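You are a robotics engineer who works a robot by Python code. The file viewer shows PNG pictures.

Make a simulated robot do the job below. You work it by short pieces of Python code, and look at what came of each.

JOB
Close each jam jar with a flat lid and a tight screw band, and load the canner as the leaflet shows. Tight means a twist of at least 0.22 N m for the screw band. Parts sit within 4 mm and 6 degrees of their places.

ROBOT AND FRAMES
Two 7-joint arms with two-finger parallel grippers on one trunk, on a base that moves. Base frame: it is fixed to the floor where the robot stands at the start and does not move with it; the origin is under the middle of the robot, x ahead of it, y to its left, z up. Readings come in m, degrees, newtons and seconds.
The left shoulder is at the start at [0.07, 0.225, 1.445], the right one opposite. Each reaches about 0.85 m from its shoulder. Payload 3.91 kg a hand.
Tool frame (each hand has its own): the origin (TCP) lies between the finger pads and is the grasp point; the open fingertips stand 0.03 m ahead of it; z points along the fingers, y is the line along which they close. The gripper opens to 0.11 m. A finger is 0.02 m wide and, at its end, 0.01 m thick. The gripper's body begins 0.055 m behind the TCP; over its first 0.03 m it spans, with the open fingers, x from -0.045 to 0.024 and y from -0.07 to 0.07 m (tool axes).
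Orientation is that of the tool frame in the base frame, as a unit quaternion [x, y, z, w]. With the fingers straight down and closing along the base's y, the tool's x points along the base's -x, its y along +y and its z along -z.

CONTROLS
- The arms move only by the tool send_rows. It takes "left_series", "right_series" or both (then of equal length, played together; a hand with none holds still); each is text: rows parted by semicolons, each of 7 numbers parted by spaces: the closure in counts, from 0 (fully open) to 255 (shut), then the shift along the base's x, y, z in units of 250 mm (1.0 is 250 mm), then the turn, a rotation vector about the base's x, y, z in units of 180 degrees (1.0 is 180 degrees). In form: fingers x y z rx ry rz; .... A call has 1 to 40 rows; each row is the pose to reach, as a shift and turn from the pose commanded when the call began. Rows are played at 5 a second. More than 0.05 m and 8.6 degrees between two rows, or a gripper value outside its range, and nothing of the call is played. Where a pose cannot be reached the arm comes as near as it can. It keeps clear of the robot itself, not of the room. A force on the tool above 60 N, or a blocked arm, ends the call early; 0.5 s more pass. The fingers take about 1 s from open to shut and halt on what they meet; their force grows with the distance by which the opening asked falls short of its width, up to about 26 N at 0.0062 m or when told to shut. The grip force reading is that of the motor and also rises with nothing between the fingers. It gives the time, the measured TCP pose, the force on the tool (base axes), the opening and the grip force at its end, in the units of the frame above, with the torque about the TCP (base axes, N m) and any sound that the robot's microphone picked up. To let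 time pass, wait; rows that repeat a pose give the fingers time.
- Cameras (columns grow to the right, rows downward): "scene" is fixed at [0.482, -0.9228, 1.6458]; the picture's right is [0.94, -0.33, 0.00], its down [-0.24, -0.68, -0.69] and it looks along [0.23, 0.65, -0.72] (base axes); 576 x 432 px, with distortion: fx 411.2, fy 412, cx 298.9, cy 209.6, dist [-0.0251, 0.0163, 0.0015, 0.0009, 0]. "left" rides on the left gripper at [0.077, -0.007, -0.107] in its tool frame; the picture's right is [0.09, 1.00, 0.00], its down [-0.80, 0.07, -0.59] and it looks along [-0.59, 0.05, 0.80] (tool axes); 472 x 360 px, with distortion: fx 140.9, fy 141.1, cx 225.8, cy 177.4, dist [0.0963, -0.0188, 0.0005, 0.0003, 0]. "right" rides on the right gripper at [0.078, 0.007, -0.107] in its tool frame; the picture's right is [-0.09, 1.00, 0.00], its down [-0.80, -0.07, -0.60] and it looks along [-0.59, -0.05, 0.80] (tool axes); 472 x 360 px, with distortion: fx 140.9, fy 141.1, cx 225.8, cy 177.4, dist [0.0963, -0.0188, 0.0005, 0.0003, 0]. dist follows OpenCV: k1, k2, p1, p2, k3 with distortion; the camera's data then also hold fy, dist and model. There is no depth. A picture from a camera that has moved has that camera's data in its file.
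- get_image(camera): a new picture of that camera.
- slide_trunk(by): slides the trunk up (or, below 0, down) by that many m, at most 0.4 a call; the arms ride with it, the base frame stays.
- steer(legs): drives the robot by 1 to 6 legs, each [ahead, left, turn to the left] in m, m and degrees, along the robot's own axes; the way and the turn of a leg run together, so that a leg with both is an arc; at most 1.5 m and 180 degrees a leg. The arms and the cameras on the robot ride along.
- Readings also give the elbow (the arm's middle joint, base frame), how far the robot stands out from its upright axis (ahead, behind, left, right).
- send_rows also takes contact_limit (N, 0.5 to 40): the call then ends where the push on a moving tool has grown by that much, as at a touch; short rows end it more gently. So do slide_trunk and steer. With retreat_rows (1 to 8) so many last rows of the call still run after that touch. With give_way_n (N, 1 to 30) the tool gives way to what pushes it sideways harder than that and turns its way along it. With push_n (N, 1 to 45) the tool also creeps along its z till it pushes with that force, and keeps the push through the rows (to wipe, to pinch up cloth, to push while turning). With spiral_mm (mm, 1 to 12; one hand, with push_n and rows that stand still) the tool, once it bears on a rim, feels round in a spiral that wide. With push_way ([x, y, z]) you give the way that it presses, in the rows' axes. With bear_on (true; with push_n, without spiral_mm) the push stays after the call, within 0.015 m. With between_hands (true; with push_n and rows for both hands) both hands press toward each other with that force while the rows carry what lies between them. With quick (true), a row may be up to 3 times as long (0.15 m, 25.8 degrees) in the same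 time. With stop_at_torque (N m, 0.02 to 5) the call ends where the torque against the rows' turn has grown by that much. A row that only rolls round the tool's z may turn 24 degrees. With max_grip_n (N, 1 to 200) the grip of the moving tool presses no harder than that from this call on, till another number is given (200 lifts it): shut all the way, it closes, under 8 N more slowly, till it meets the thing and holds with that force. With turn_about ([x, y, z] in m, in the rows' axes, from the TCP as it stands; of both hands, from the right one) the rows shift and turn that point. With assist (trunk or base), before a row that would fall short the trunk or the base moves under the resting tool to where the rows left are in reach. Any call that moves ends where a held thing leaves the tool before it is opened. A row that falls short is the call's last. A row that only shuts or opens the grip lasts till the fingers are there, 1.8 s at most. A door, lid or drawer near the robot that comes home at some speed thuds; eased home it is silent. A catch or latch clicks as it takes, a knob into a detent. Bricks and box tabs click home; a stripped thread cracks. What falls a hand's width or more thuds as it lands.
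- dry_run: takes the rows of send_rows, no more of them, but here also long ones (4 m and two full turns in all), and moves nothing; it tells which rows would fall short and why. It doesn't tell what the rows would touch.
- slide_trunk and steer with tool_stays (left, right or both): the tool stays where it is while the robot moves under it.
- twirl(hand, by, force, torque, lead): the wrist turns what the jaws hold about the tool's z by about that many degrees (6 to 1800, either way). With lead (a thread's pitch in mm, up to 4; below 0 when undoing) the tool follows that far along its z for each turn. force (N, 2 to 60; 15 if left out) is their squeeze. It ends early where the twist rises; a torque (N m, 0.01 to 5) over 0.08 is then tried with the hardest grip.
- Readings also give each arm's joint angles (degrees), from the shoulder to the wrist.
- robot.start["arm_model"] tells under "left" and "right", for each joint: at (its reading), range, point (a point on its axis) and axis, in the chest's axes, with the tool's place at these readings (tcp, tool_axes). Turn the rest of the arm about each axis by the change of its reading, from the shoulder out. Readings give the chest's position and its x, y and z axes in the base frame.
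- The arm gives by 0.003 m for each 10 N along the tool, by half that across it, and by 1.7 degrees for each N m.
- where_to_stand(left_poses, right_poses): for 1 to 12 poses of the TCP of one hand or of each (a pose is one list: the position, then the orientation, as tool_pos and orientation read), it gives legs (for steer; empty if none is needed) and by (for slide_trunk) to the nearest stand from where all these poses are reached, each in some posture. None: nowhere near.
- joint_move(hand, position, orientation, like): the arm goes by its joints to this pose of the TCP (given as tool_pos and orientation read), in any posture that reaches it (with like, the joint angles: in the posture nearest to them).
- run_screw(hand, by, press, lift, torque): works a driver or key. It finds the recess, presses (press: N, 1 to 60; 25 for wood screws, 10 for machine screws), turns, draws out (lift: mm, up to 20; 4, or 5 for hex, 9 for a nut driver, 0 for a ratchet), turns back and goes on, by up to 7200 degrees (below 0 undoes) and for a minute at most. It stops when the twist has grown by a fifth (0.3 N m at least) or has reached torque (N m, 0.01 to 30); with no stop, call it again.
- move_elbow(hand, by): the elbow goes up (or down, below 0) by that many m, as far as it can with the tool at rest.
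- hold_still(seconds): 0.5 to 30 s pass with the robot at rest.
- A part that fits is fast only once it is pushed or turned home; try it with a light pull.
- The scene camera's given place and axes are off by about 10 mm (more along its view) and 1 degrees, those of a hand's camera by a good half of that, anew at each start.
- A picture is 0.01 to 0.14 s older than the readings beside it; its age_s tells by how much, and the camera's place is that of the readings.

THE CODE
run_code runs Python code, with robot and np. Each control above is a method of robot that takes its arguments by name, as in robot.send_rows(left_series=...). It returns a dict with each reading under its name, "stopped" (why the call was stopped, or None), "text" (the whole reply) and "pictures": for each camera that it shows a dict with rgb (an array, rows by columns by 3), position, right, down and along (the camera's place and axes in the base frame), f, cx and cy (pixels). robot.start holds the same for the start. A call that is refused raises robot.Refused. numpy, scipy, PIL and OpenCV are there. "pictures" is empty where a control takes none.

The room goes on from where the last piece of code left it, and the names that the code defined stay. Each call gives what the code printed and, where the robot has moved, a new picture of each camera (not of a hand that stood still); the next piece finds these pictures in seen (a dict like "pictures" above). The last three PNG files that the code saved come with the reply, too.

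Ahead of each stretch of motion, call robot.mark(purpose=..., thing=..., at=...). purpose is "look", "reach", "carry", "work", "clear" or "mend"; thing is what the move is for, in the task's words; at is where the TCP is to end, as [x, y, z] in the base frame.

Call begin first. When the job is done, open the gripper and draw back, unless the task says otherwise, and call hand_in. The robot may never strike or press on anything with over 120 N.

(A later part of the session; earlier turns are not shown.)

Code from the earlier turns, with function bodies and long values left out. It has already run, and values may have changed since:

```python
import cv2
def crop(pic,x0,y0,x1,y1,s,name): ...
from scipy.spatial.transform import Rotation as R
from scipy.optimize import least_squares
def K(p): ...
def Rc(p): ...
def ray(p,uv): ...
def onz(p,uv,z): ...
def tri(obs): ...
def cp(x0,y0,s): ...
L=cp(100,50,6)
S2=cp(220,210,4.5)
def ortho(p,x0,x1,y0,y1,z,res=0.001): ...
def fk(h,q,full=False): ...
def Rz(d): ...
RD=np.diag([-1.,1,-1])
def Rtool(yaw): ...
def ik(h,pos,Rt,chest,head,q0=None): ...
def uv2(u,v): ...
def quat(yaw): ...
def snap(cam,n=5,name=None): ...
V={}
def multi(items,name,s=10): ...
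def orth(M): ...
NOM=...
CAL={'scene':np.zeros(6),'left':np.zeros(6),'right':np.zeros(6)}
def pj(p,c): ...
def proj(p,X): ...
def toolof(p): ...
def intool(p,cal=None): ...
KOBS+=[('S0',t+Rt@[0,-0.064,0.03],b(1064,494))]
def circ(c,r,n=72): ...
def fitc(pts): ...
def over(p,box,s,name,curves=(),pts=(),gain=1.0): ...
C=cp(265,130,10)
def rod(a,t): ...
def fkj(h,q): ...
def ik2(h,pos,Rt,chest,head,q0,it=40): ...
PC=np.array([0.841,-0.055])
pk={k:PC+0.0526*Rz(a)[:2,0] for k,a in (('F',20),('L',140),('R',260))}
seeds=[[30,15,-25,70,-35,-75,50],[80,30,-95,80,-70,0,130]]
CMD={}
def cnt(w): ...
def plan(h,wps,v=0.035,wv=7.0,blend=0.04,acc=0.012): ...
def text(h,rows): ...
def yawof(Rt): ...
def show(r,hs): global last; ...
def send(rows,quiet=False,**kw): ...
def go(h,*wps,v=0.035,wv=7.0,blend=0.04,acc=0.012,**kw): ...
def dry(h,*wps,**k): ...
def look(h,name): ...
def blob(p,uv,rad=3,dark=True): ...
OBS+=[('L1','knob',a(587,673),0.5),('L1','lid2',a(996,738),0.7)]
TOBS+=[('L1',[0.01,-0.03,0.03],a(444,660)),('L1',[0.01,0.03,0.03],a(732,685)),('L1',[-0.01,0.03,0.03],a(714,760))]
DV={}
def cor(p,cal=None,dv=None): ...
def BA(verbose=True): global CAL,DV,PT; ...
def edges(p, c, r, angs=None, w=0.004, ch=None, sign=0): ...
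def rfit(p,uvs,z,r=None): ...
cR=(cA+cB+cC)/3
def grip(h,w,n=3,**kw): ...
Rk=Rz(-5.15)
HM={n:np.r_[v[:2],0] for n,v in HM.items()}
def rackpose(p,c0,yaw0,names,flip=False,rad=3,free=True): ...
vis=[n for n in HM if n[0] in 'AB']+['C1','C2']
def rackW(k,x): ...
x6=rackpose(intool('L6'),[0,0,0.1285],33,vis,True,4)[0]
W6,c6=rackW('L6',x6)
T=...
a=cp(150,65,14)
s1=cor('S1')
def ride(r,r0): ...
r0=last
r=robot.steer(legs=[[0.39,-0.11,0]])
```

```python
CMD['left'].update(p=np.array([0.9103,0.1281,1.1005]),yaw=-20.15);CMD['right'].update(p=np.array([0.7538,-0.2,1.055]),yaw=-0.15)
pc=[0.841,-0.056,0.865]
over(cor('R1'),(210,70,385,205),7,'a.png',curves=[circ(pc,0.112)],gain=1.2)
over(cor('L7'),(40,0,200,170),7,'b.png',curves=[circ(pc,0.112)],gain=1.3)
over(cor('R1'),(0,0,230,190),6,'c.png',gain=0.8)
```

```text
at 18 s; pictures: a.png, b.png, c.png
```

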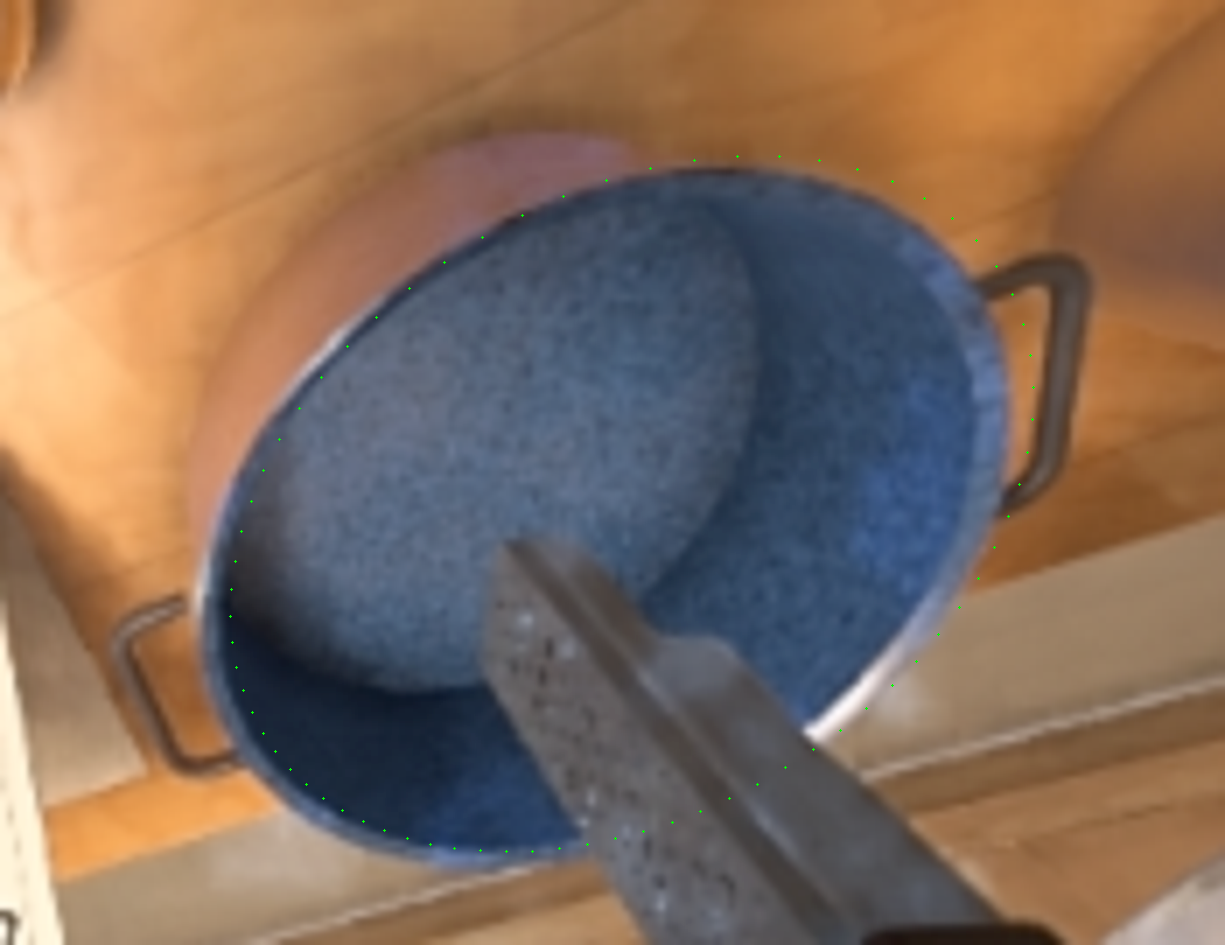

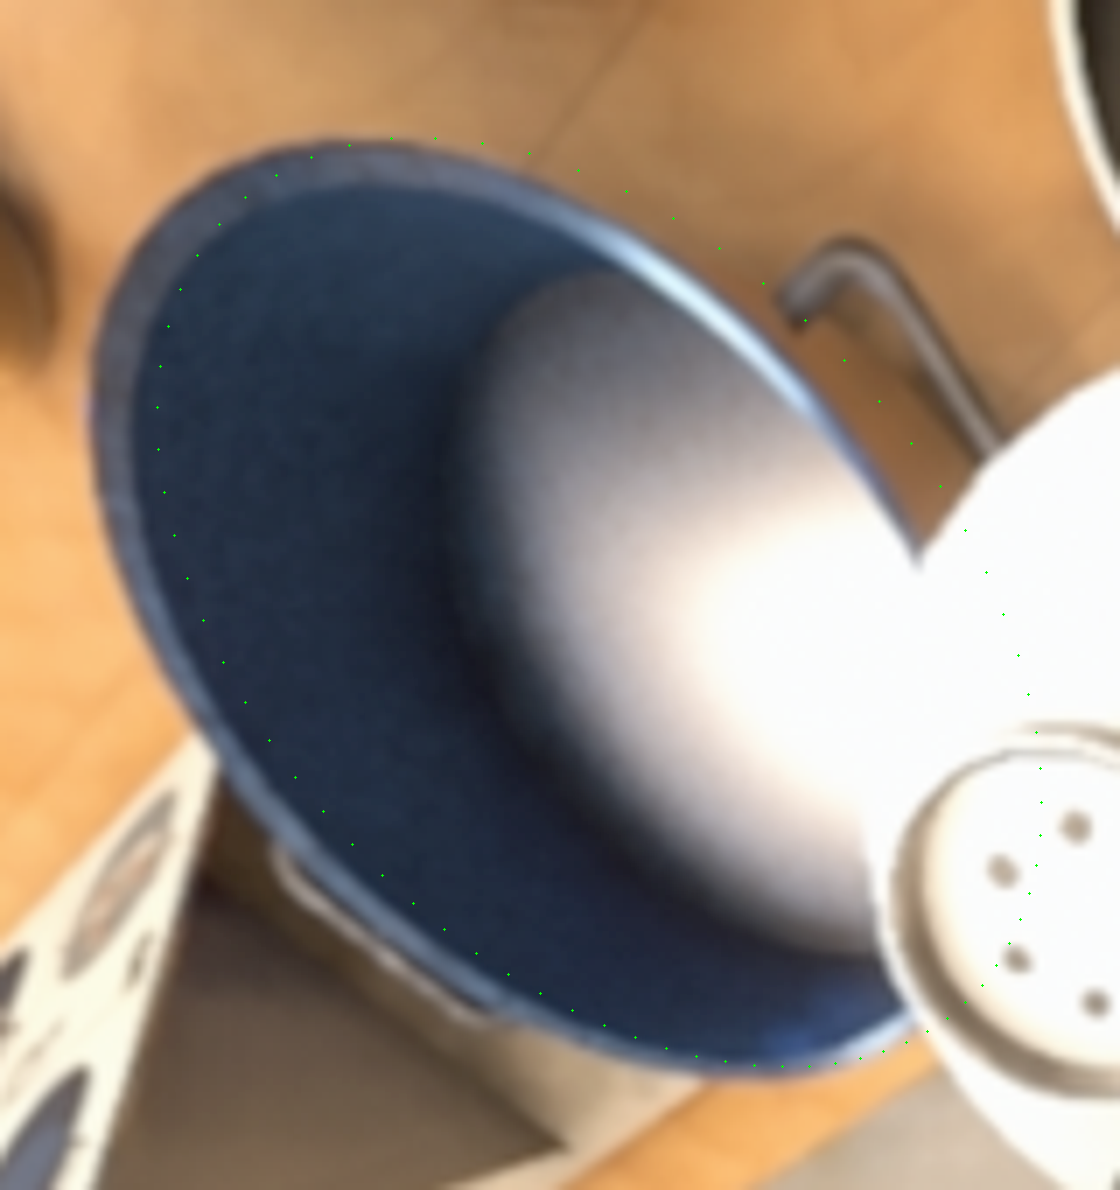

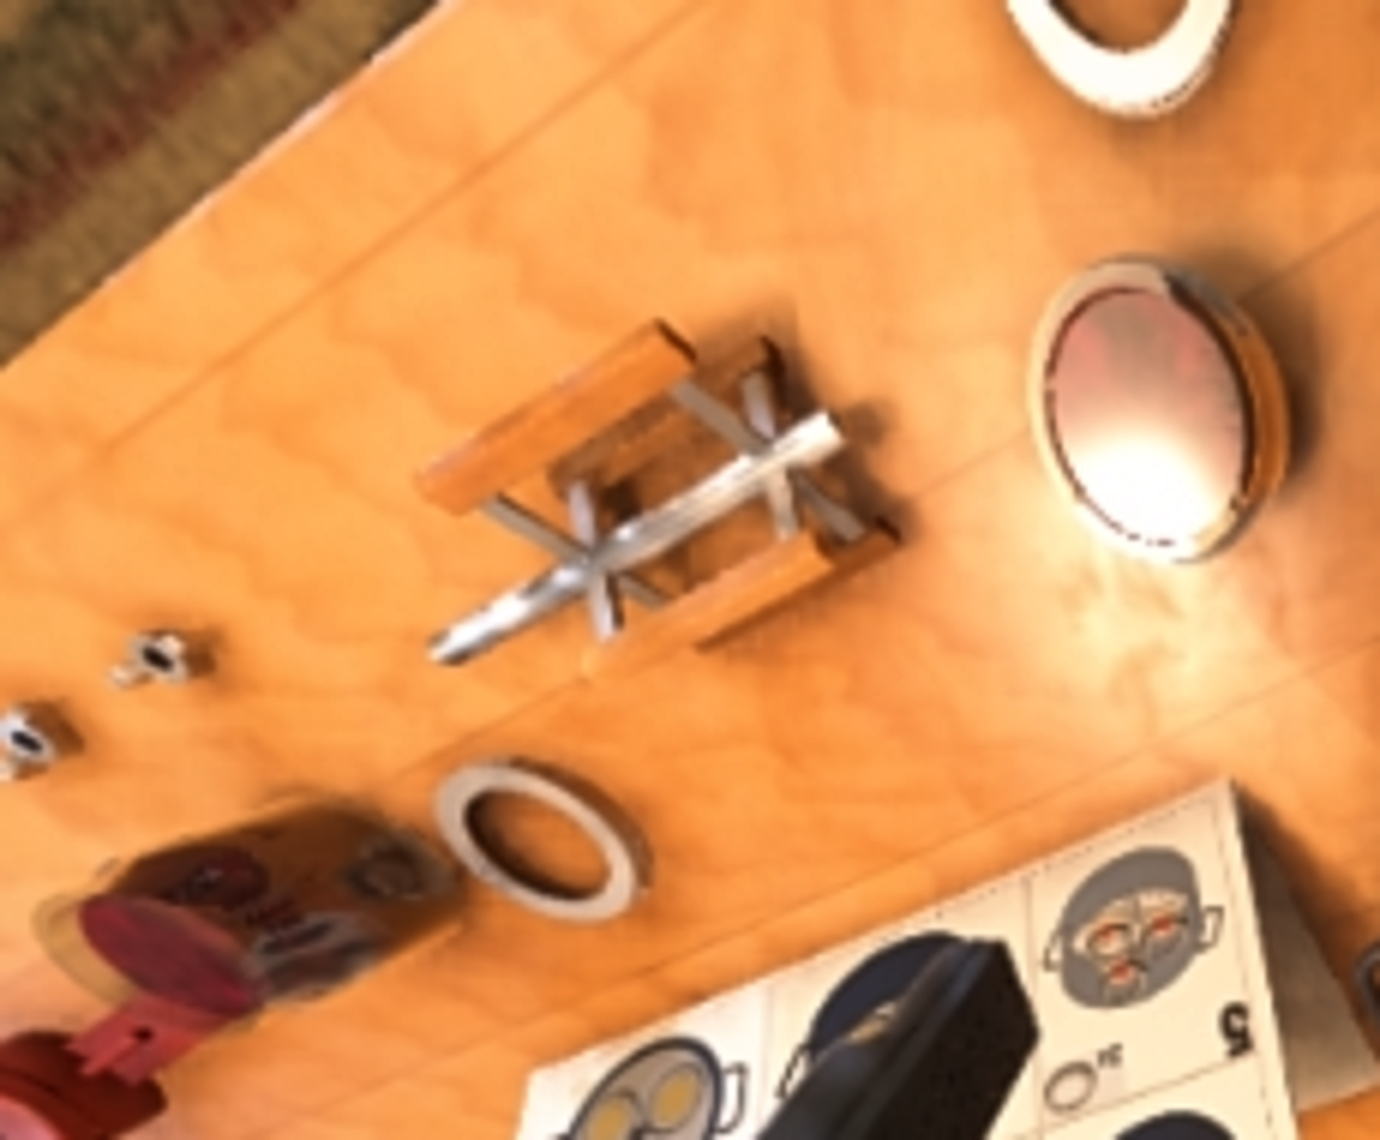

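```python
def und(p,uvs): 
    n=cv2.undistortPointsIter(np.array(uvs,float).reshape(-1,1,2),K(p),np.array(p['dist'],float),None,None,(3,100,1e-9))[:,0];return np.c_[n,np.ones(len(n))]
def cres(p,nn,uvs,c):
    d=nn@Rc(p).T;X=p['position']+d*((c[2]-p['position'][2])/d[:,2])[:,None];v=X[:,:2]-c[:2];l=np.linalg.norm(v,axis=1);v=v/l[:,None]
    Y=np.c_[c[:2]+v*c[3],X[:,2]];u0=proj(p,Y);tg=proj(p,Y+1e-4*np.c_[-v[:,1],v[:,0],0*l])-u0;tg/=np.linalg.norm(tg,axis=1)[:,None];e=uvs-u0
    return e[:,0]*tg[:,1]-e[:,1]*tg[:,0]
CO=[];CI={}
def addc(v,n,uvs,s=1.0):
    global CO
    uvs=np.array(uvs);CO=[o for o in CO if (o[0],o[1])!=(v,n)]+[(v,n,uvs,und(V[v],uvs),s)]
def BA(verbose=True):
    global CAL,PT,DV
    names=sorted({o[1] for o in OBS if sum(1 for k in OBS if k[1]==o[1])>1})
    X0=[tri([(cor(v),uv) for v,n,uv,s in OBS if n==m])[0] for m in names]
    cams=['scene','left','right'];idx={n:i for i,n in enumerate(names)};cn=sorted({o[1] for o in CO})
    views=sorted({o[0] for o in OBS}|{o[0] for o in CO});byv={v:[o for o in OBS if o[0]==v and o[1] in idx] for v in views}
    byv={v:(np.array([idx[o[1]] for o in l]),np.array([o[2] for o in l]),np.array([o[3] for o in l])) for v,l in byv.items() if l}
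    hv=[v for v in views if V[v]['cam']!='scene'];o=18+6*len(hv);oc=o+3*len(names)
    TB={c:([t[0] for t in TOBS if V[t[0]]['cam']==c][0],np.array([t[1] for t in TOBS if V[t[0]]['cam']==c]),np.array([t[2] for t in TOBS if V[t[0]]['cam']==c])) for c in cams[1:]}
    def f(x):
        cal={c:x[6*i:6*i+6] for i,c in enumerate(cams)};dv=dict(zip(hv,x[18:o].reshape(-1,6)));X=x[o:oc].reshape(-1,3);ci=dict(zip(cn,x[oc:].reshape(-1,4)));r=[]
        cv_={v:cor(v,cal,dv) for v in views}
        for v,(ii,uv,s) in byv.items(): r.append(((proj(cv_[v],X[ii])-uv)/s[:,None]).ravel())
        for v,Xt,uv in TB.values(): r.append(((proj(intool(v,cal),Xt)-uv)/0.6).ravel())
        r.append(((proj(cv_['S0'],np.array([k[1] for k in KOBS]))-np.array([k[2] for k in KOBS]))/0.9).ravel())
        for v,n,uvs,nn,s in CO: r.append(cres(cv_[v],nn,uvs,ci[n])/s)
        r+=[x[:3]/0.015,x[3:6]/[0.008,0.008,0.02],x[6:9]/0.009,x[9:12]/[0.004,0.004,0.01],x[12:15]/0.009,x[15:18]/[0.004,0.004,0.01],(x[18:o].reshape(-1,6)/([0.002]*3+[0.001]*3)).ravel()]
        return np.concatenate(r)
    x0=np.r_[np.concatenate([CAL[c] for c in cams]),np.ravel([DV.get(v,np.zeros(6)) for v in hv]),np.ravel(X0),np.ravel([CI[n] for n in cn])]
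    s=least_squares(f,x0,loss='soft_l1',f_scale=1.5,x_scale=0.01,max_nfev=12)
    CAL={c:s.x[6*i:6*i+6] for i,c in enumerate(cams)};PT=dict(zip(names,s.x[o:oc].reshape(-1,3)));DV.update(dict(zip(hv,s.x[18:o].reshape(-1,6))));CI.update(dict(zip(cn,s.x[oc:].reshape(-1,4))))
    sd=np.sqrt(np.diag(np.linalg.inv(s.jac.T@s.jac)))
    for i,c in enumerate(cams): print(c,np.round(np.degrees(CAL[c][:3]),2),np.round(CAL[c][3:]*1000,1),'sd',np.round(np.degrees(sd[6*i:6*i+3]),2),np.round(sd[6*i+3:6*i+6]*1000,1))
    print('rms',np.sqrt(np.mean(s.fun**2)),{v:np.round(DV[v][3:]*1000,1).tolist() for v in hv})
    for v,n,uv,sg in OBS:
        if n in PT:
            e=proj(cor(v),PT[n])[0]-uv
            if np.abs(e).max()>2.5*sg: print(' outlier',v,n,e)
    for i,n in enumerate(cn): print(n,CI[n],np.round(sd[oc+4*i:oc+4*i+4]*1000,1),[(v,round(float(np.median(np.abs(cres(cor(v),nn,uvs,CI[n])))),2)) for v,m,uvs,nn,s_ in CO if m==n])
    if verbose:
        for n in names:
            if len(n)>2 or n[1]=='1': print(n,PT[n],np.round(sd[o+3*idx[n]:o+3+3*idx[n]]*1000,1))
def track(v,c,angs=None,w=0.004,n=2,**k):
    p=cor(v) if isinstance(v,str) else v;c=np.array(c,float)
    for i in range(n):
        e=edges(p,c[:3],c[3],angs,w if i==0 else min(w,0.003),**k);cc,r,er,_=rfit(p,e,c[2]);c=np.r_[cc,r]
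    d=np.abs(cres(p,und(p,e),e,c));e=e[d<0.7];print('track',v if isinstance(v,str) else '',c,er,len(e));return e,c
a=cp(210,70,7);b=cp(40,0,7);c_=cp(0,0,6)
CI['pot']=np.array([0.837,-0.066,0.875,0.112])
addc('R1','pot',[a(*u) for u in [(720,168),(850,190),(960,260),(1010,400),(1000,520),(930,635),(830,733),(480,868),(330,830),(230,742),(198,610),(250,440),(380,305),(540,208)]],0.6)
addc('L7','pot',[b(*u) for u in [(350,138),(200,185),(105,310),(88,430),(130,610),(260,822),(560,1040),(750,1080),(880,1050),(890,505),(790,365),(660,245),(500,165)]],0.6)
addc('S0','pot',[C(*u) for u in [(155,370),(200,265),(510,140),(700,170),(850,260),(910,390),(860,530),(720,612),(540,633),(350,600),(210,505)]],0.6)
OBS+=[('R1','nut1',c_(157,657),.4),('S0','nut1',S2(661,786),.4),('R1','nut2',c_(25,740),.4),('S0','nut2',S2(785,927),.4),('R1','lfbl',c_(1229,778),.5),('S0','lfbl',S2(491,152),.5),('R1','lfbr',c_(530,1073),.5),('S0','lfbr',S2(1031,659),.5),('R1','redh',c_(142,1034),.4),('S0','redh',S2(1064,932),.4)]
BA()
for v in ('R1','L7','S0'):
    e,c=track(v,CI['pot'],ch=[1,0,-1],sign=1,w=0.004);addc(v,'pot',e,1.0)
CI['band2']=np.array([0.805,-0.56,0.77,0.035]);CI['band1']=np.array([0.573,-0.247,0.77,0.035]);CI['band3']=np.r_[onz(cor('L3'),cp(170,45,6)(663,904),0.77),0.035]
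print(CI['band3'])
over(cor('R1'),(210,70,385,205),7,'a.png',curves=[circ(CI['pot'][:3],CI['pot'][3]),circ([*CI['pot'][:2],0.758],0.104)],gain=1.2)
over(cor('L7'),(260,0,340,60),12,'b.png',curves=[circ(CI['band3'][:3],0.035)],gain=1)
for z in (0.84,0.85):
    H=[onz(cor('R1'),a(*u),z) for u in [(1072,290),(1050,460),(128,665),(170,750)]];print(z,H,np.degrees(np.arctan2(*(H[1]-H[0])[1::-1])),np.degrees(np.arctan2(*(H[3]-H[2])[1::-1])))
    H=[onz(cor('R1'),a(*u),z) for u in [(1073,262),(1048,487),(113,633),(182,772)]];print(np.degrees(np.arctan2(*(H[0]+H[1]-H[2]-H[3])[1::-1]))-90,np.mean(H,0))
```

```text
scene [ 0.02 -0.06  0.16] [  3.   -5.4 -22. ] sd [0.21 0.23 0.19] [4.8 4.3 4.9]
left [ 0.22  0.08 -0.08] [-0.9 -2.1  2.1] sd [0.27 0.25 0.17] [0.8 0.8 0.7]
right [-0.09  0.25  0.15] [ 1.2 -1.7 12.6] sd [0.27 0.2  0.16] [0.7 0.8 0.8]
rms 0.7808525001249321 {'L0': [-0.2, -0.7, 0.2], 'L1': [0.5, 0.8, 0.0], 'L7': [0.3, 0.0, 0.1], 'R0': [0.0, 0.1, 0.1], 'R1': [-0.4, -0.0, -0.0]}
 outlier R1 redh [-0.0629 -4.2227]
pot [ 0.841  -0.0663  0.8732  0.112 ] [1.4 1.2 1.9 0.6] [('R1', 0.36), ('L7', 0.31), ('S0', 0.26)]
A1 [0.4754 0.2006 0.7577] [1.2 1.2 1.8]
B1 [0.467  0.2909 0.758 ] [1.2 1.2 1.9]
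C1 [0.5495 0.2531 0.7576] [1.3 1.2 1.9]
band1 [ 0.5744 -0.2482  0.7704] [1.8 1.9 2.7]
cfar [0.7864 0.5644 0.7535] [4.7 4.5 4.6]
jam3 [0.7617 0.4347 0.8375] [3.9 4.1 3.8]
knob [0.515  0.2396 0.8971] [1.  1.  1.3]
lfbl [ 0.8028 -0.2614  0.7575] [2.1 1.9 3.4]
lfbr [ 0.9336 -0.6611  0.7621] [3.  3.3 3.2]
lid1 [0.7103 0.2865 0.7773] [2.2 2.2 2.8]
lid2 [0.6773 0.3667 0.7769] [2.1 2.1 2.6]
lid3 [0.6463 0.4463 0.7753] [2.1 2.6 2.9]
nut1 [ 0.7288 -0.6576  0.7665] [2.4 3.  2.8]
nut2 [ 0.7541 -0.7341  0.7671] [2.6 3.3 3. ]
redh [ 0.8689 -0.7804  0.78  ] [3.  3.7 3.1]
track R1 [ 0.841  -0.0666  0.8732  0.112 ] 0.00024 68
track L7 [ 0.841  -0.0661  0.8732  0.1119] 0.0002 60
track S0 [ 0.8404 -0.0652  0.8732  0.112 ] 0.0006 62
[0.802  0.3066 0.77   0.035 ]
0.84 [array([0.7772, 0.0643, 0.84  ]), array([0.8264, 0.081 , 0.84  ]), array([ 0.871 , -0.2036,  0.84  ]), array([ 0.911 , -0.1904,  0.84  ])] 18.750367222470036 18.227990551275454
17.899072345422624 [ 0.8462 -0.0622  0.84  ]
0.85 [array([0.7741, 0.056 , 0.85  ]), array([0.8218, 0.0722, 0.85  ]), array([ 0.865 , -0.2032,  0.85  ]), array([ 0.9036, -0.1905,  0.85  ])] 18.75036722246995 18.227990551275457
17.89907234542261 [ 0.8409 -0.0664  0.85  ]
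at 18 s; pictures: a.png, b.png
```

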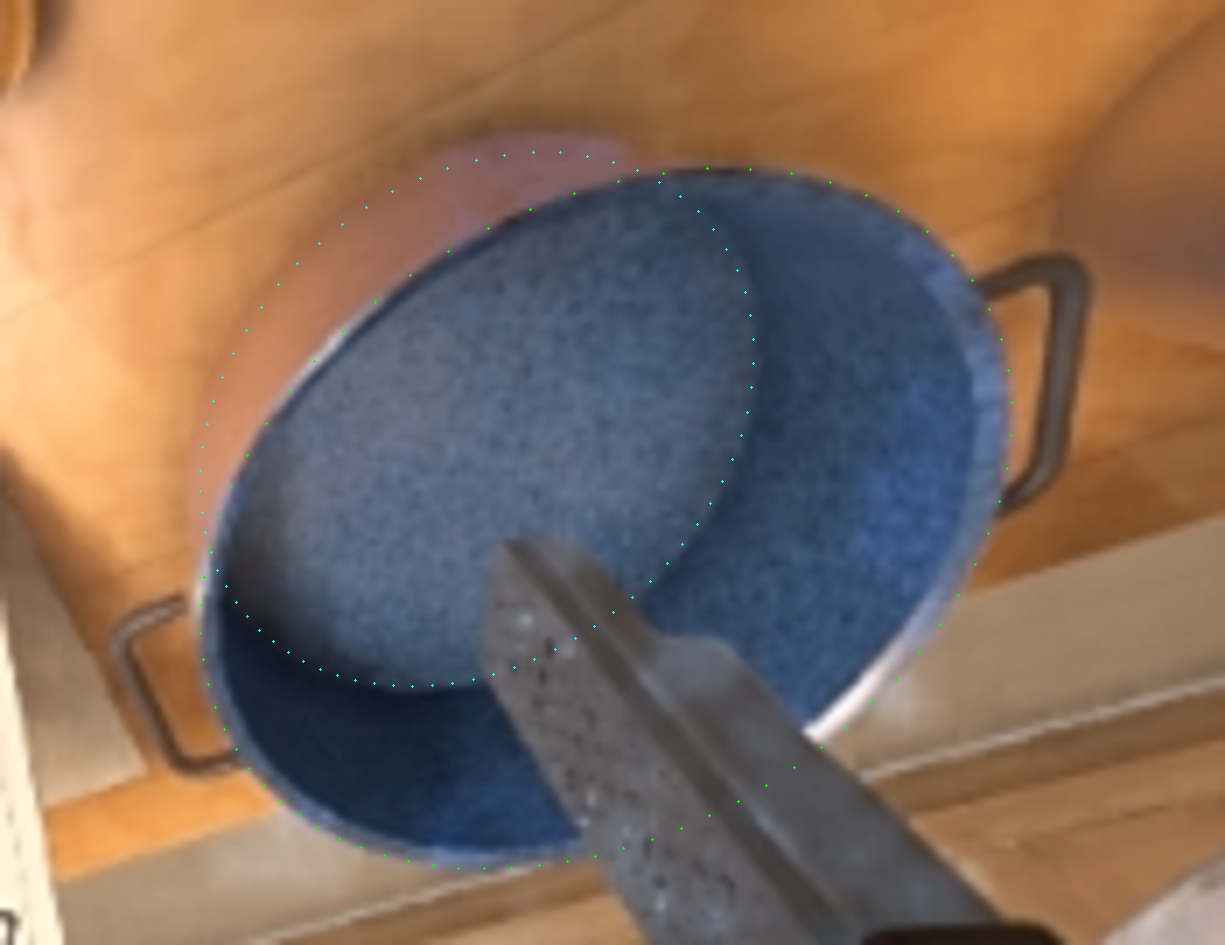

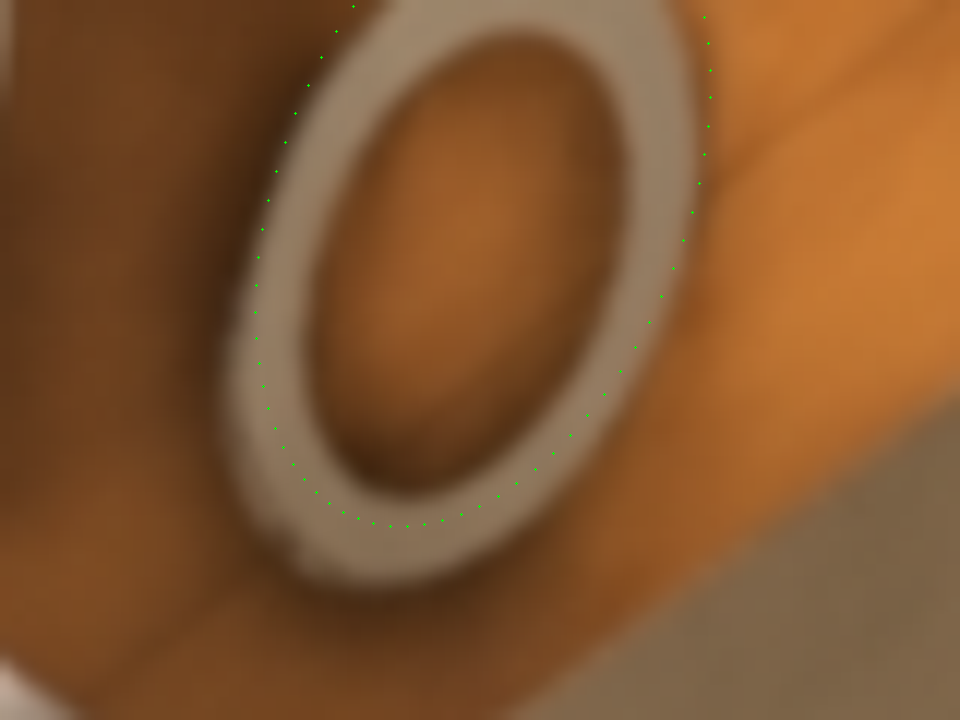

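```python
OBS=[o for o in OBS if o[1] not in('redh','jam3','band1')]
def manual(v,n,uvs,z,s=0.6):
    addc(v,n,uvs,s);c,r,e=fitc([onz(cor(v),u,z) for u in uvs]);CI.setdefault(n,np.r_[c,z,r]);print(v,n,c,r,e)
j1=cp(230,218,16);j2=cp(380,335,18);j3=cp(205,88,18);l3=cp(170,45,6);l7=cp(260,0,12)
manual('R1','jam1',[c_(*u) for u in [(1115,288),(1065,325),(1050,400),(1075,490),(1155,543),(1225,505),(1245,430),(1220,350),(1175,303)]],0.837)
manual('S0','jam1',[j1(*u) for u in [(738,240),(790,160),(895,125),(1010,160),(1060,235),(1020,320),(900,362)]],0.837)
manual('R1','jam2',[c_(*u) for u in [(80,915),(120,897),(190,918),(245,962),(260,1000),(215,1012),(140,985),(95,948)]],0.837)
manual('S0','jam2',[j2(*u) for u in [(320,310),(380,200),(510,165),(660,210),(760,320),(785,430)]],0.837)
manual('L3','jam3',[l3(*u) for u in [(965,890),(985,860),(1040,828),(1095,820),(1114,840),(1085,882),(1040,905),(990,910)]],0.837)
manual('S0','jam3',[j3(*u) for u in [(710,210),(760,160),(830,143),(910,158),(950,200),(830,268)]],0.837)
CI['b3i']=np.r_[onz(cor('L7'),l7(465,275),0.77),0.0255];CI['b2i']=np.array([0.805,-0.56,0.77,0.0255]);CI['b1i']=np.array([0.5744,-0.248,0.77,0.0255])
for v,n,c in [('L7','b3i',CI['b3i']),('L3','b3i',[0.802,0.3066,0.77,0.0255]),('L0','b3i',np.r_[onz(cor('L0'),L(620,885),0.77),0.0255]),('R1','b2i',np.r_[onz(cor('R1'),c_(540,845),0.77),0.0255]),('S0','b2i',np.r_[onz(cor('S0'),S2(726,565),0.77),0.0255]),('S0','b1i',CI['b1i']),('R0','b1i',CI['b1i'])]:
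    e,c=track(v,c,angs=np.arange(0,360,15),ch=[0,0,1],sign=1,w=0.005);addc(v,n,e,0.8)
BA()
j=CI['jam2'];over(cor('S0'),(380,335,435,395),18,'a.png',curves=[circ(j[:3],j[3]),circ([j[0],j[1],0.846],0.031),circ([j[0],j[1],0.754],0.034),circ([j[0],j[1],0.82],0.035)],gain=1.4)
over(cor('R1'),(0,120,90,185),14,'b.png',curves=[circ(j[:3],j[3]),circ([j[0],j[1],0.846],0.031),circ([j[0],j[1],0.754],0.034),circ([j[0],j[1],0.82],0.035)],gain=1)
```

```text
R1 jam1 [ 0.6807 -0.252 ] 0.027415609185682602 0.00040337135937039366
S0 jam1 [ 0.6802 -0.2492] 0.026194916055857793 0.00040592687877453863
R1 jam2 [ 0.8196 -0.659 ] 0.024733030201102485 0.0005109006490786445
S0 jam2 [ 0.8211 -0.6563] 0.02684144950112364 0.00024875893626808565
L3 jam3 [0.764  0.4359] 0.023448276914561052 0.0015804497350919242
S0 jam3 [0.7596 0.429 ] 0.024842912467776795 0.00035263272896545063
track L7 [0.8079 0.305  0.77   0.0255] 9e-05 24
track L3 [0.8058 0.3053 0.77   0.0248] 0.00028 24
track L0 [0.8078 0.3058 0.77   0.0245] 0.00039 24
track R1 [ 0.8091 -0.5668  0.77    0.0252] 0.00025 24
track S0 [ 0.8092 -0.567   0.77    0.0257] 0.00014 24
track S0 [ 0.5743 -0.2474  0.77    0.0257] 0.00035 24
track R0 [ 0.5763 -0.2493  0.77    0.0249] 0.00022 24
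scene [ 0.33 -0.1   0.21] [  4.4   1.5 -21.3] sd [0.19 0.21 0.17] [4.5 4.  4. ]
left [ 0.17 -0.05 -0.06] [-0.6 -2.3  2.1] sd [0.24 0.2  0.14] [0.7 0.7 0.7]
right [-0.02  0.19  0.13] [ 1.4 -1.5 12.3] sd [0.23 0.19 0.15] [0.7 0.7 0.8]
rms 0.3446345431572786 {'L0': [-0.1, -0.6, -0.1], 'L1': [0.2, 0.8, 0.2], 'L3': [0.1, -0.1, -0.1], 'L7': [0.1, -0.1, -0.1], 'R0': [-0.2, 0.1, 0.3], 'R1': [-0.3, 0.2, 0.1]}
b1i [ 0.5748 -0.2491  0.7709  0.0253] [1.4 1.5 1.9 0.4] [('S0', 0.17), ('R0', 0.11)]
b2i [ 0.809  -0.568   0.7698  0.0255] [2.  2.2 2.1 0.3] [('R1', 0.13), ('S0', 0.12)]
b3i [0.8081 0.3047 0.7687 0.0254] [1.7 1.4 1.7 0.3] [('L7', 0.09), ('L3', 0.19), ('L0', 0.18)]
jam1 [ 0.6802 -0.2519  0.8384  0.0271] [1.3 1.2 1.9 0.3] [('R1', 0.15), ('S0', 0.28)]
jam2 [ 0.8196 -0.6574  0.8394  0.0254] [2.1 2.6 2.2 0.5] [('R1', 0.35), ('S0', 0.33)]
jam3 [0.7627 0.4343 0.8375 0.0241] [2.5 2.4 2.5 0.6] [('L3', 0.36), ('S0', 0.33)]
pot [ 0.8406 -0.0666  0.8735  0.112 ] [1.2 0.9 1.4 0.4] [('R1', 0.14), ('L7', 0.13), ('S0', 0.15)]
A1 [0.475  0.2005 0.7582] [1.  1.  1.6]
B1 [0.4668 0.2908 0.7585] [1.1 1.1 1.8]
C1 [0.5491 0.2528 0.758 ] [1.2 1.1 1.8]
cfar [0.7858 0.563  0.7541] [4.5 4.1 4.5]
knob [0.5149 0.2396 0.8973] [1.  0.9 1.3]
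lfbl [ 0.803  -0.2618  0.7569] [1.9 1.8 3. ]
lfbr [ 0.9329 -0.6619  0.7621] [2.6 2.8 2.8]
lid1 [0.7103 0.2862 0.7784] [2.1 2.  2.7]
lid2 [0.6771 0.3662 0.7777] [2.  1.9 2.5]
lid3 [0.6462 0.4457 0.7762] [2.1 2.4 2.8]
nut1 [ 0.7285 -0.6587  0.767 ] [2.2 2.5 2.4]
nut2 [ 0.7537 -0.735   0.7677] [2.4 2.8 2.6]
at 18 s; pictures: a.png, b.png
```

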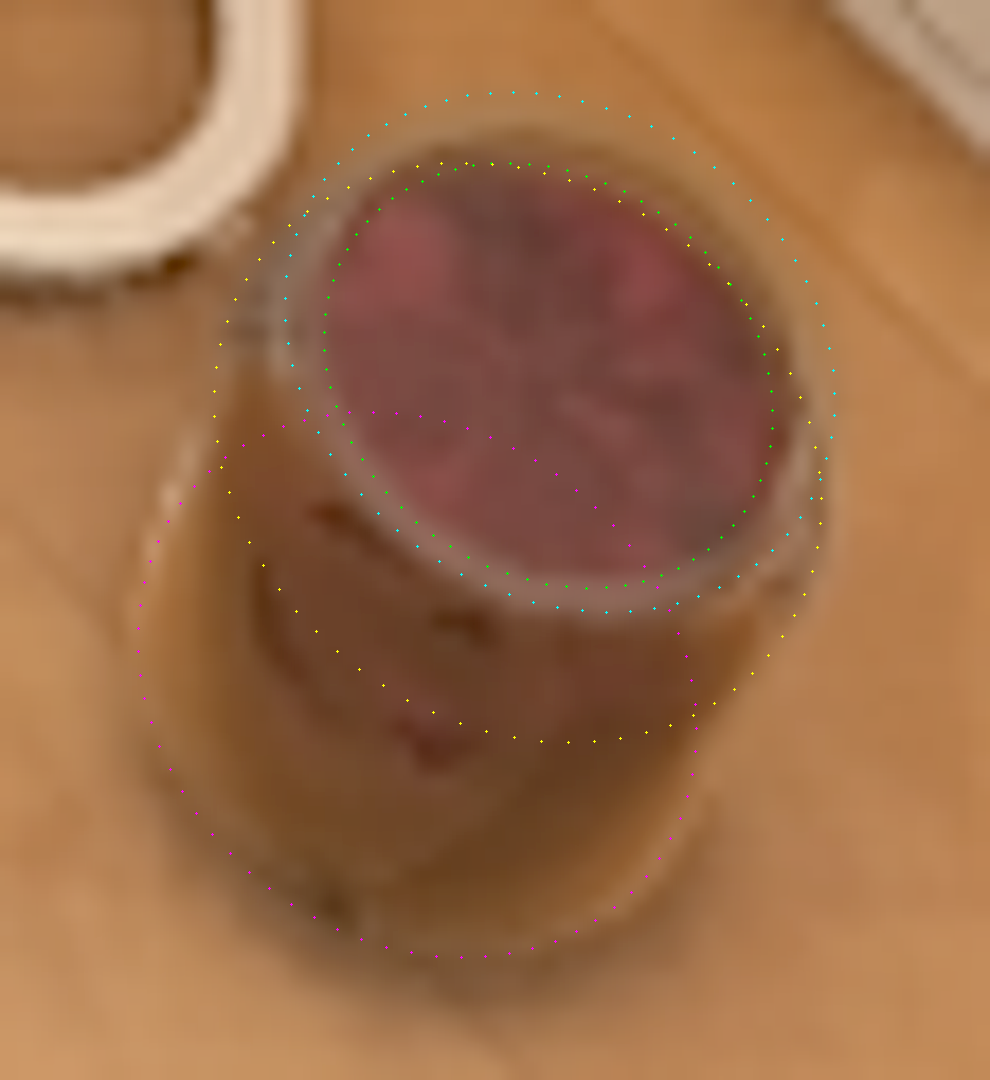

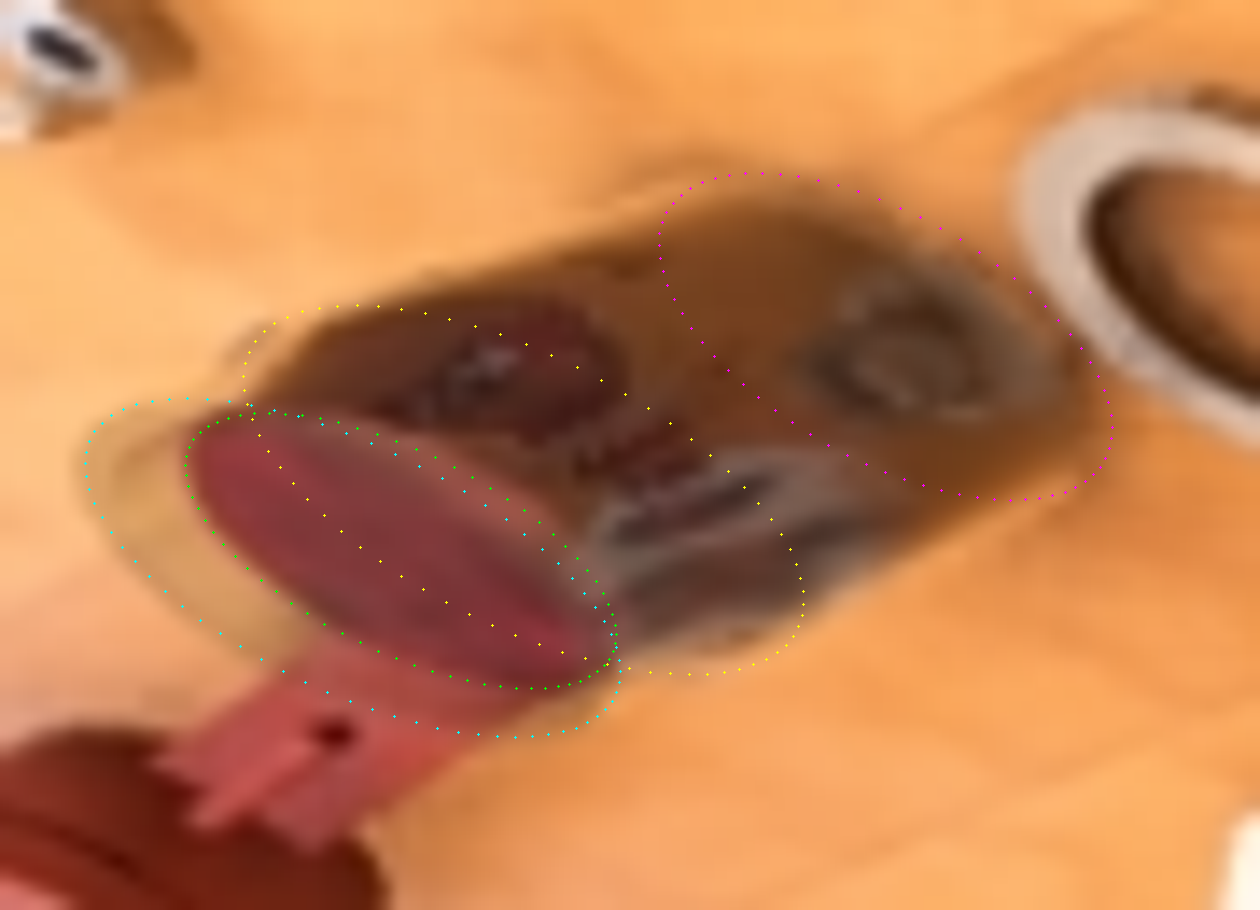

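```python
robot.mark(purpose='carry',thing='canner rack',at=[0.84,-0.067,0.891])
r=robot.slide_trunk(by=-0.045)
for h in CMD: CMD[h]['p'][2]-=0.045
show(r,['left','right'])
rl=plan('left',[[0.8399,-0.067,1.035,-15.4]],v=0.022,acc=0.004);rr=plan('right',[[0.680,-0.252,0.96,-20,0.085],[None,None,0.93]],v=0.03,acc=0.01)
d=robot.dry_run(left_series=text('left',rl),right_series=text('right',np.vstack([rr]+[rr[-1:]]*(len(rl)-len(rr)))));print(d['text'])
if 'every row is in reach' in d['text']:
    send({'left':rl,'right':rr})
    look('left','L8');look('right','R2');snap('scene',name='S3')
    x8=rackpose(intool('L8'),[0,0,0.1285],33,vis,True,4)[0];print(x8)
    over(cor('L8'),(130,10,330,210),6,'a.png',curves=[circ(CI['pot'][:3],CI['pot'][3])],gain=1.2)
```

```text
t 19.2 stopped: None {}
  left pos [0.9119, 0.1265, 1.0584] cmd [0.9103 0.1281 1.0555] yaw -20.1/-20.1 tilt [-0.1  0. ] F [0.0, 0.1, -2.5] M [-0.01, 0.02, -0.02] w 0.0215 g 25.6 q [89.4, 43.1, -103.2, 87.1, -76.3, 0.2, 114.1] el [0.6949, 0.3037, 1.3949] chest [0.3954, -0.1078, 1.4002]
  right pos [0.7551, -0.2002, 1.0113] cmd [ 0.7538 -0.2     1.01  ] yaw -0.2/-0.1 tilt [-0.  -0.1] F [-0.2, -1.0, -1.0] M [-0.01, 0.02, 0.01] w 0.11 g 0.1 q [-9.3, -0.5, -20.4, 118.2, -11.3, -109.9, 30.7] el [0.4304, -0.325, 1.1011] chest [0.3954, -0.1078, 1.4002]
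every row is in reach
t 23.2 stopped: None {"left joints allow a turn about the tool's z of": [340.0, -20.0], "right joints allow a turn about the tool's z of": [180.0, -170.0]}
  left pos [0.8421, -0.0689, 1.0364] cmd [ 0.8399 -0.067   1.035 ] yaw -15.3/-15.4 tilt [0. 0.] F [0.3, 0.3, -3.0] M [-0.04, 0.02, -0.01] w 0.0215 g 25.7 q [88.4, 18.6, -107.1, 93.0, -72.4, -2.6, 149.2] el [0.7509, 0.1904, 1.3887] chest [0.3965, -0.1104, 1.4027]
  right pos [0.6793, -0.2543, 0.9308] cmd [ 0.68  -0.252  0.93 ] yaw -19.8/-20.0 tilt [-0.3 -0.2] F [0.5, 0.1, 0.8] M [-0.01, -0.01, 0.01] w 0.0851 g 0.1 q [-27.7, 9.1, -16.8, 120.8, -6.3, -91.8, 45.0] el [0.3376, -0.3782, 1.1311] chest [0.3965, -0.1104, 1.4027]
L8 tool by cam [ 0.8423 -0.0672  1.0355] yaw -15.43 tilt [ 0.1  -0.08]
R2 tool by cam [ 0.6813 -0.254   0.9312] yaw -19.98 tilt [-0.15 -0.21]
[-0.0008  0.0005  0.1289  0.0416 -0.0663 33.3082]
at 23 s; pictures: scene, right, left, a.png
```

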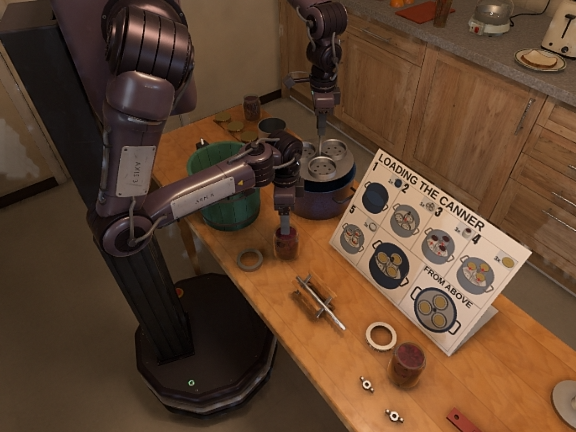

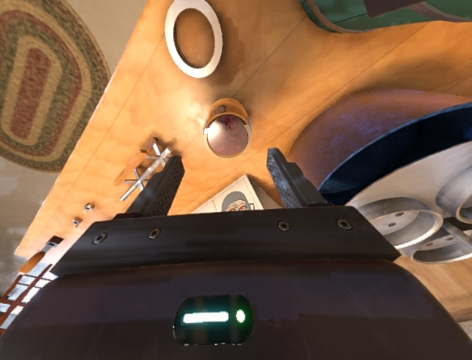

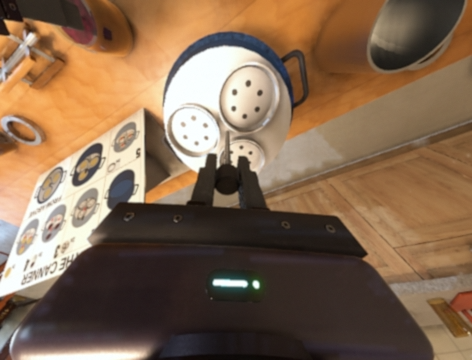

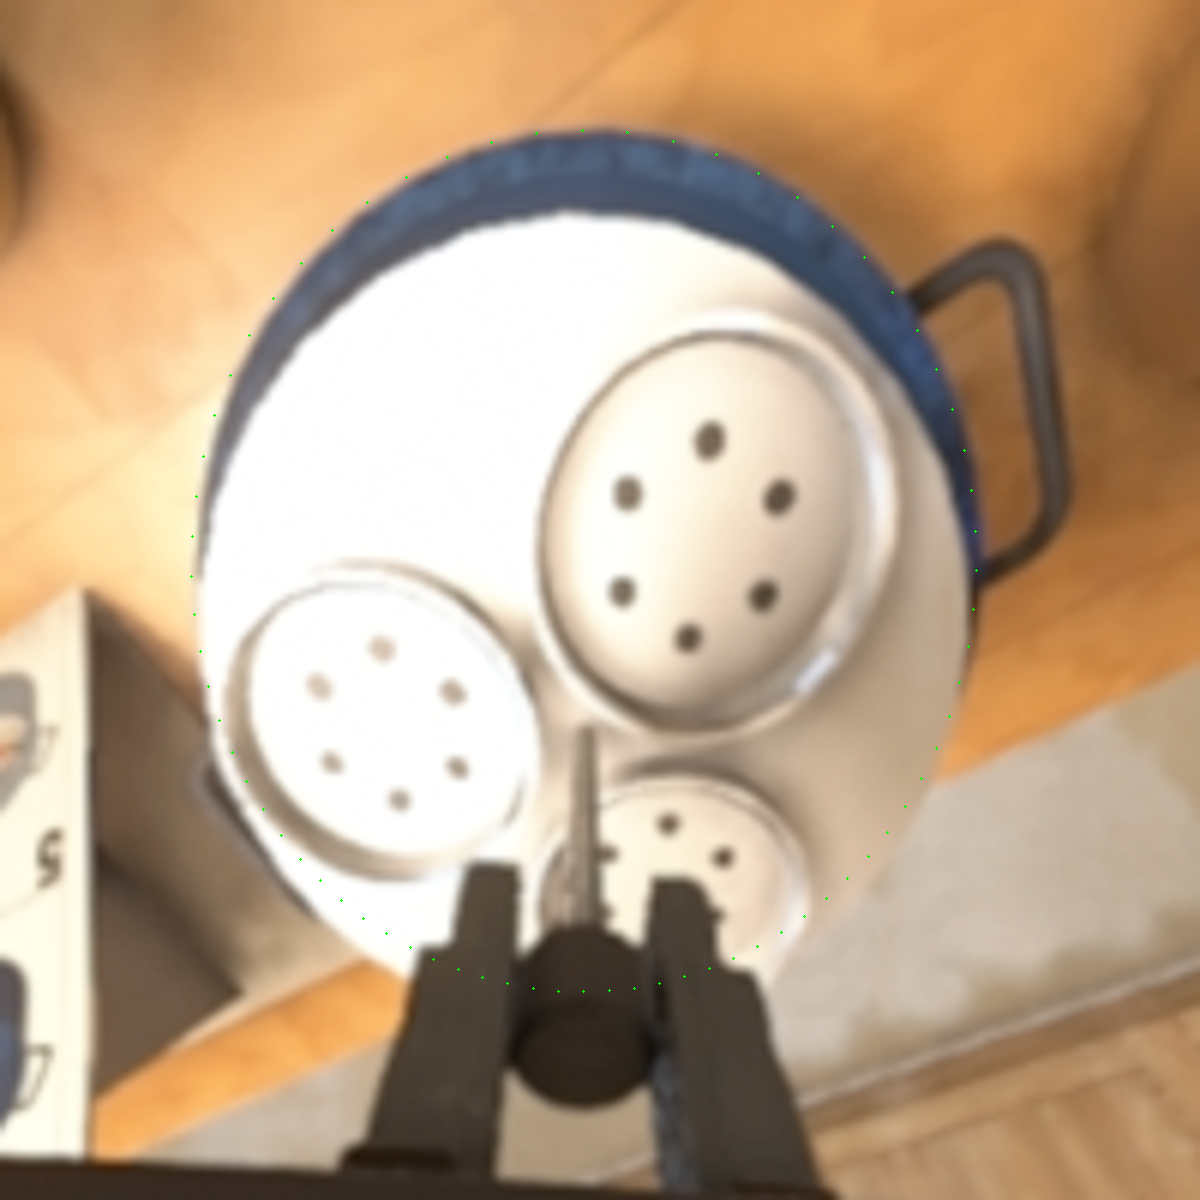

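```python
def loc(k):
    # camera placed by the commanded TCP position: results come in the coordinates of the commands
    p=V[k];t,Rt=toolof(p);Rt=orth(Rt+R.from_quat(p['read'][1]).as_matrix());o,Rn=NOM[p['cam']];q=dict(p)
    pos=p['cmd']['p'].copy();pos[2]=(pos[2]+t[2]+p['read'][0][2])/3
    q['position']=pos+Rt@o;q['right'],q['down'],q['along']=(Rt@Rn).T;return cor(q)
p=loc('L8');e,c=track(p,CI['pot'],angs=np.arange(105,230,4),ch=[1,0,-1],sign=1);cp8=rfit(p,e,0.8735,0.112);addc('L8','pot',e,1.0)
xr=rackpose(p,[0.8406,-0.0666,0.9065],18,vis,False,4)[0];print(cp8,xr)
dxy=cp8[0][:2]-xr[:2];print(dxy)
assert np.linalg.norm(dxy)<0.005
t=CMD['left']['p'][:2]+dxy
r=go('left',[t[0],t[1],1.015,-15.3],[None,None,0.902],v=0.018,acc=0.005,blend=0.01)
look('left','L9');p=loc('L9')
over(p,(40,0,420,215),3.4,'a.png',curves=[circ(cp8[0],0.112)],gain=1.2)
print(rackpose(p,[*cp8[0][:2],0.7735],18,vis,False,4)[0])
```

```text
track  [ 0.8381 -0.0644  0.8735  0.1117] 0.00011 32
(array([ 0.8385, -0.0645,  0.8735]), 0.112, 8e-05, 32) [ 0.8409 -0.0668  0.9067 -0.0095 -0.1008 17.9476]
[-0.0024  0.0024]
t 25.7 stopped: None {"left joints allow a turn about the tool's z of": [330.0, -60.0]}
  left pos [0.8397, -0.0661, 0.9022] cmd [ 0.8375 -0.0646  0.902 ] yaw -15.3/-15.3 tilt [0. 0.] F [-0.5, 0.0, -2.6] M [-0.03, -0.01, -0.01] w 0.0215 g 26.1 q [74.9, 13.0, -115.0, 77.5, -59.2, -8.8, 140.3] el [0.7444, 0.1656, 1.3152] chest [0.3952, -0.1105, 1.4008]
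L9 tool by cam [ 0.839  -0.0644  0.904 ] yaw -15.45 tilt [0.11 0.01]
[ 0.8385 -0.0644  0.7739  0.151  -0.016  17.9168]
at 26 s; pictures: scene, left, a.png
```

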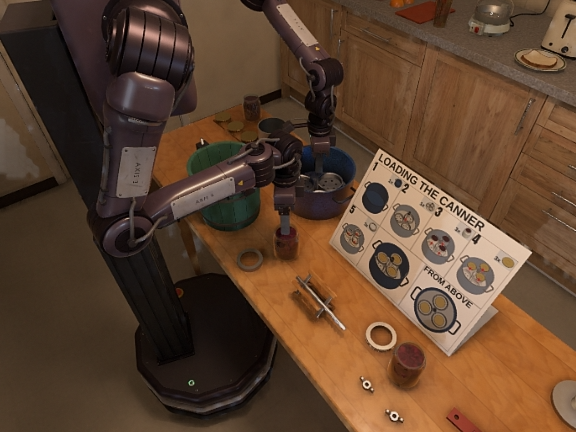

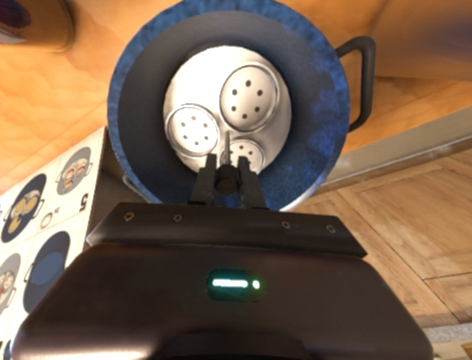

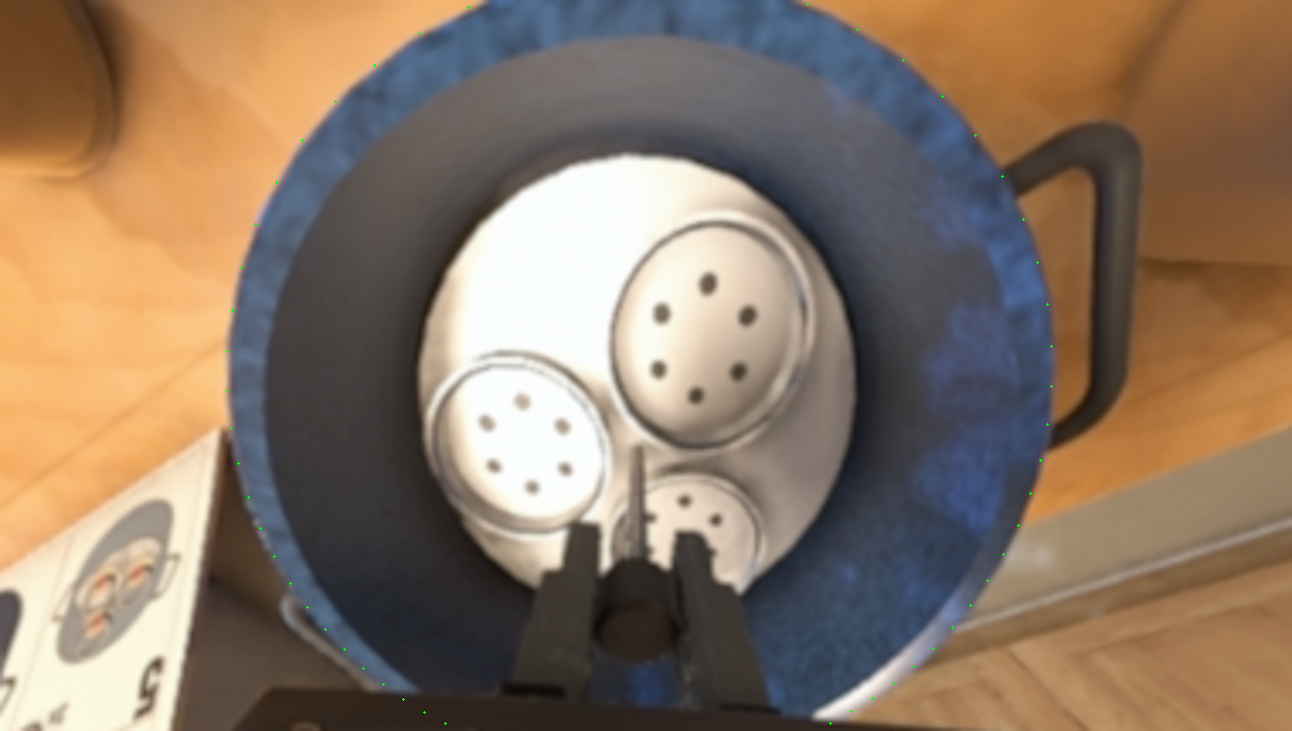

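```python
e,c=track(p,np.r_[cp8[0],0.112],angs=np.r_[np.arange(60,150,4),np.arange(185,275,4)],ch=[1,0,-1],sign=1);addc('L9','pot',e,1.0)
r=go('left',[None,None,0.886],v=0.002,acc=0.002,contact_limit=4)
print(r['text'].split('\n')[-1])
```

```text
track  [ 0.8397 -0.0646  0.8735  0.1129] 0.00019 43
t 27.8 stopped: stopped in row 8 (left hand): the force on the tool changed by as much as was asked; the commanded pose now lies on the row's line, as far along as the tool got {"left joints allow a turn about the tool's z of": [330.0, -200.0], 'stopped in row 8 (left hand)': "the force on the tool changed by as much as was asked; the commanded pose now lies on the row's line, as far along as the tool got"}
  left pos [0.839, -0.066, 0.8925] cmd [ 0.8375 -0.0646  0.8925] yaw -15.3/-15.3 tilt [-0.1 -0.1] F [-0.6, 1.9, 0.3] M [-0.07, -0.05, -0.02] w 0.0215 g 26.5 q [73.5, 12.4, -115.3, 75.5, -58.1, -8.8, 139.1] el [0.7459, 0.1583, 1.3069] chest [0.395, -0.1105, 1.4008]
stopped in row 8 (left hand): the force on the tool changed by as much as was asked; the commanded pose now lies on the row's line, as far along as the tool got
at 28 s; pictures: scene, left
```

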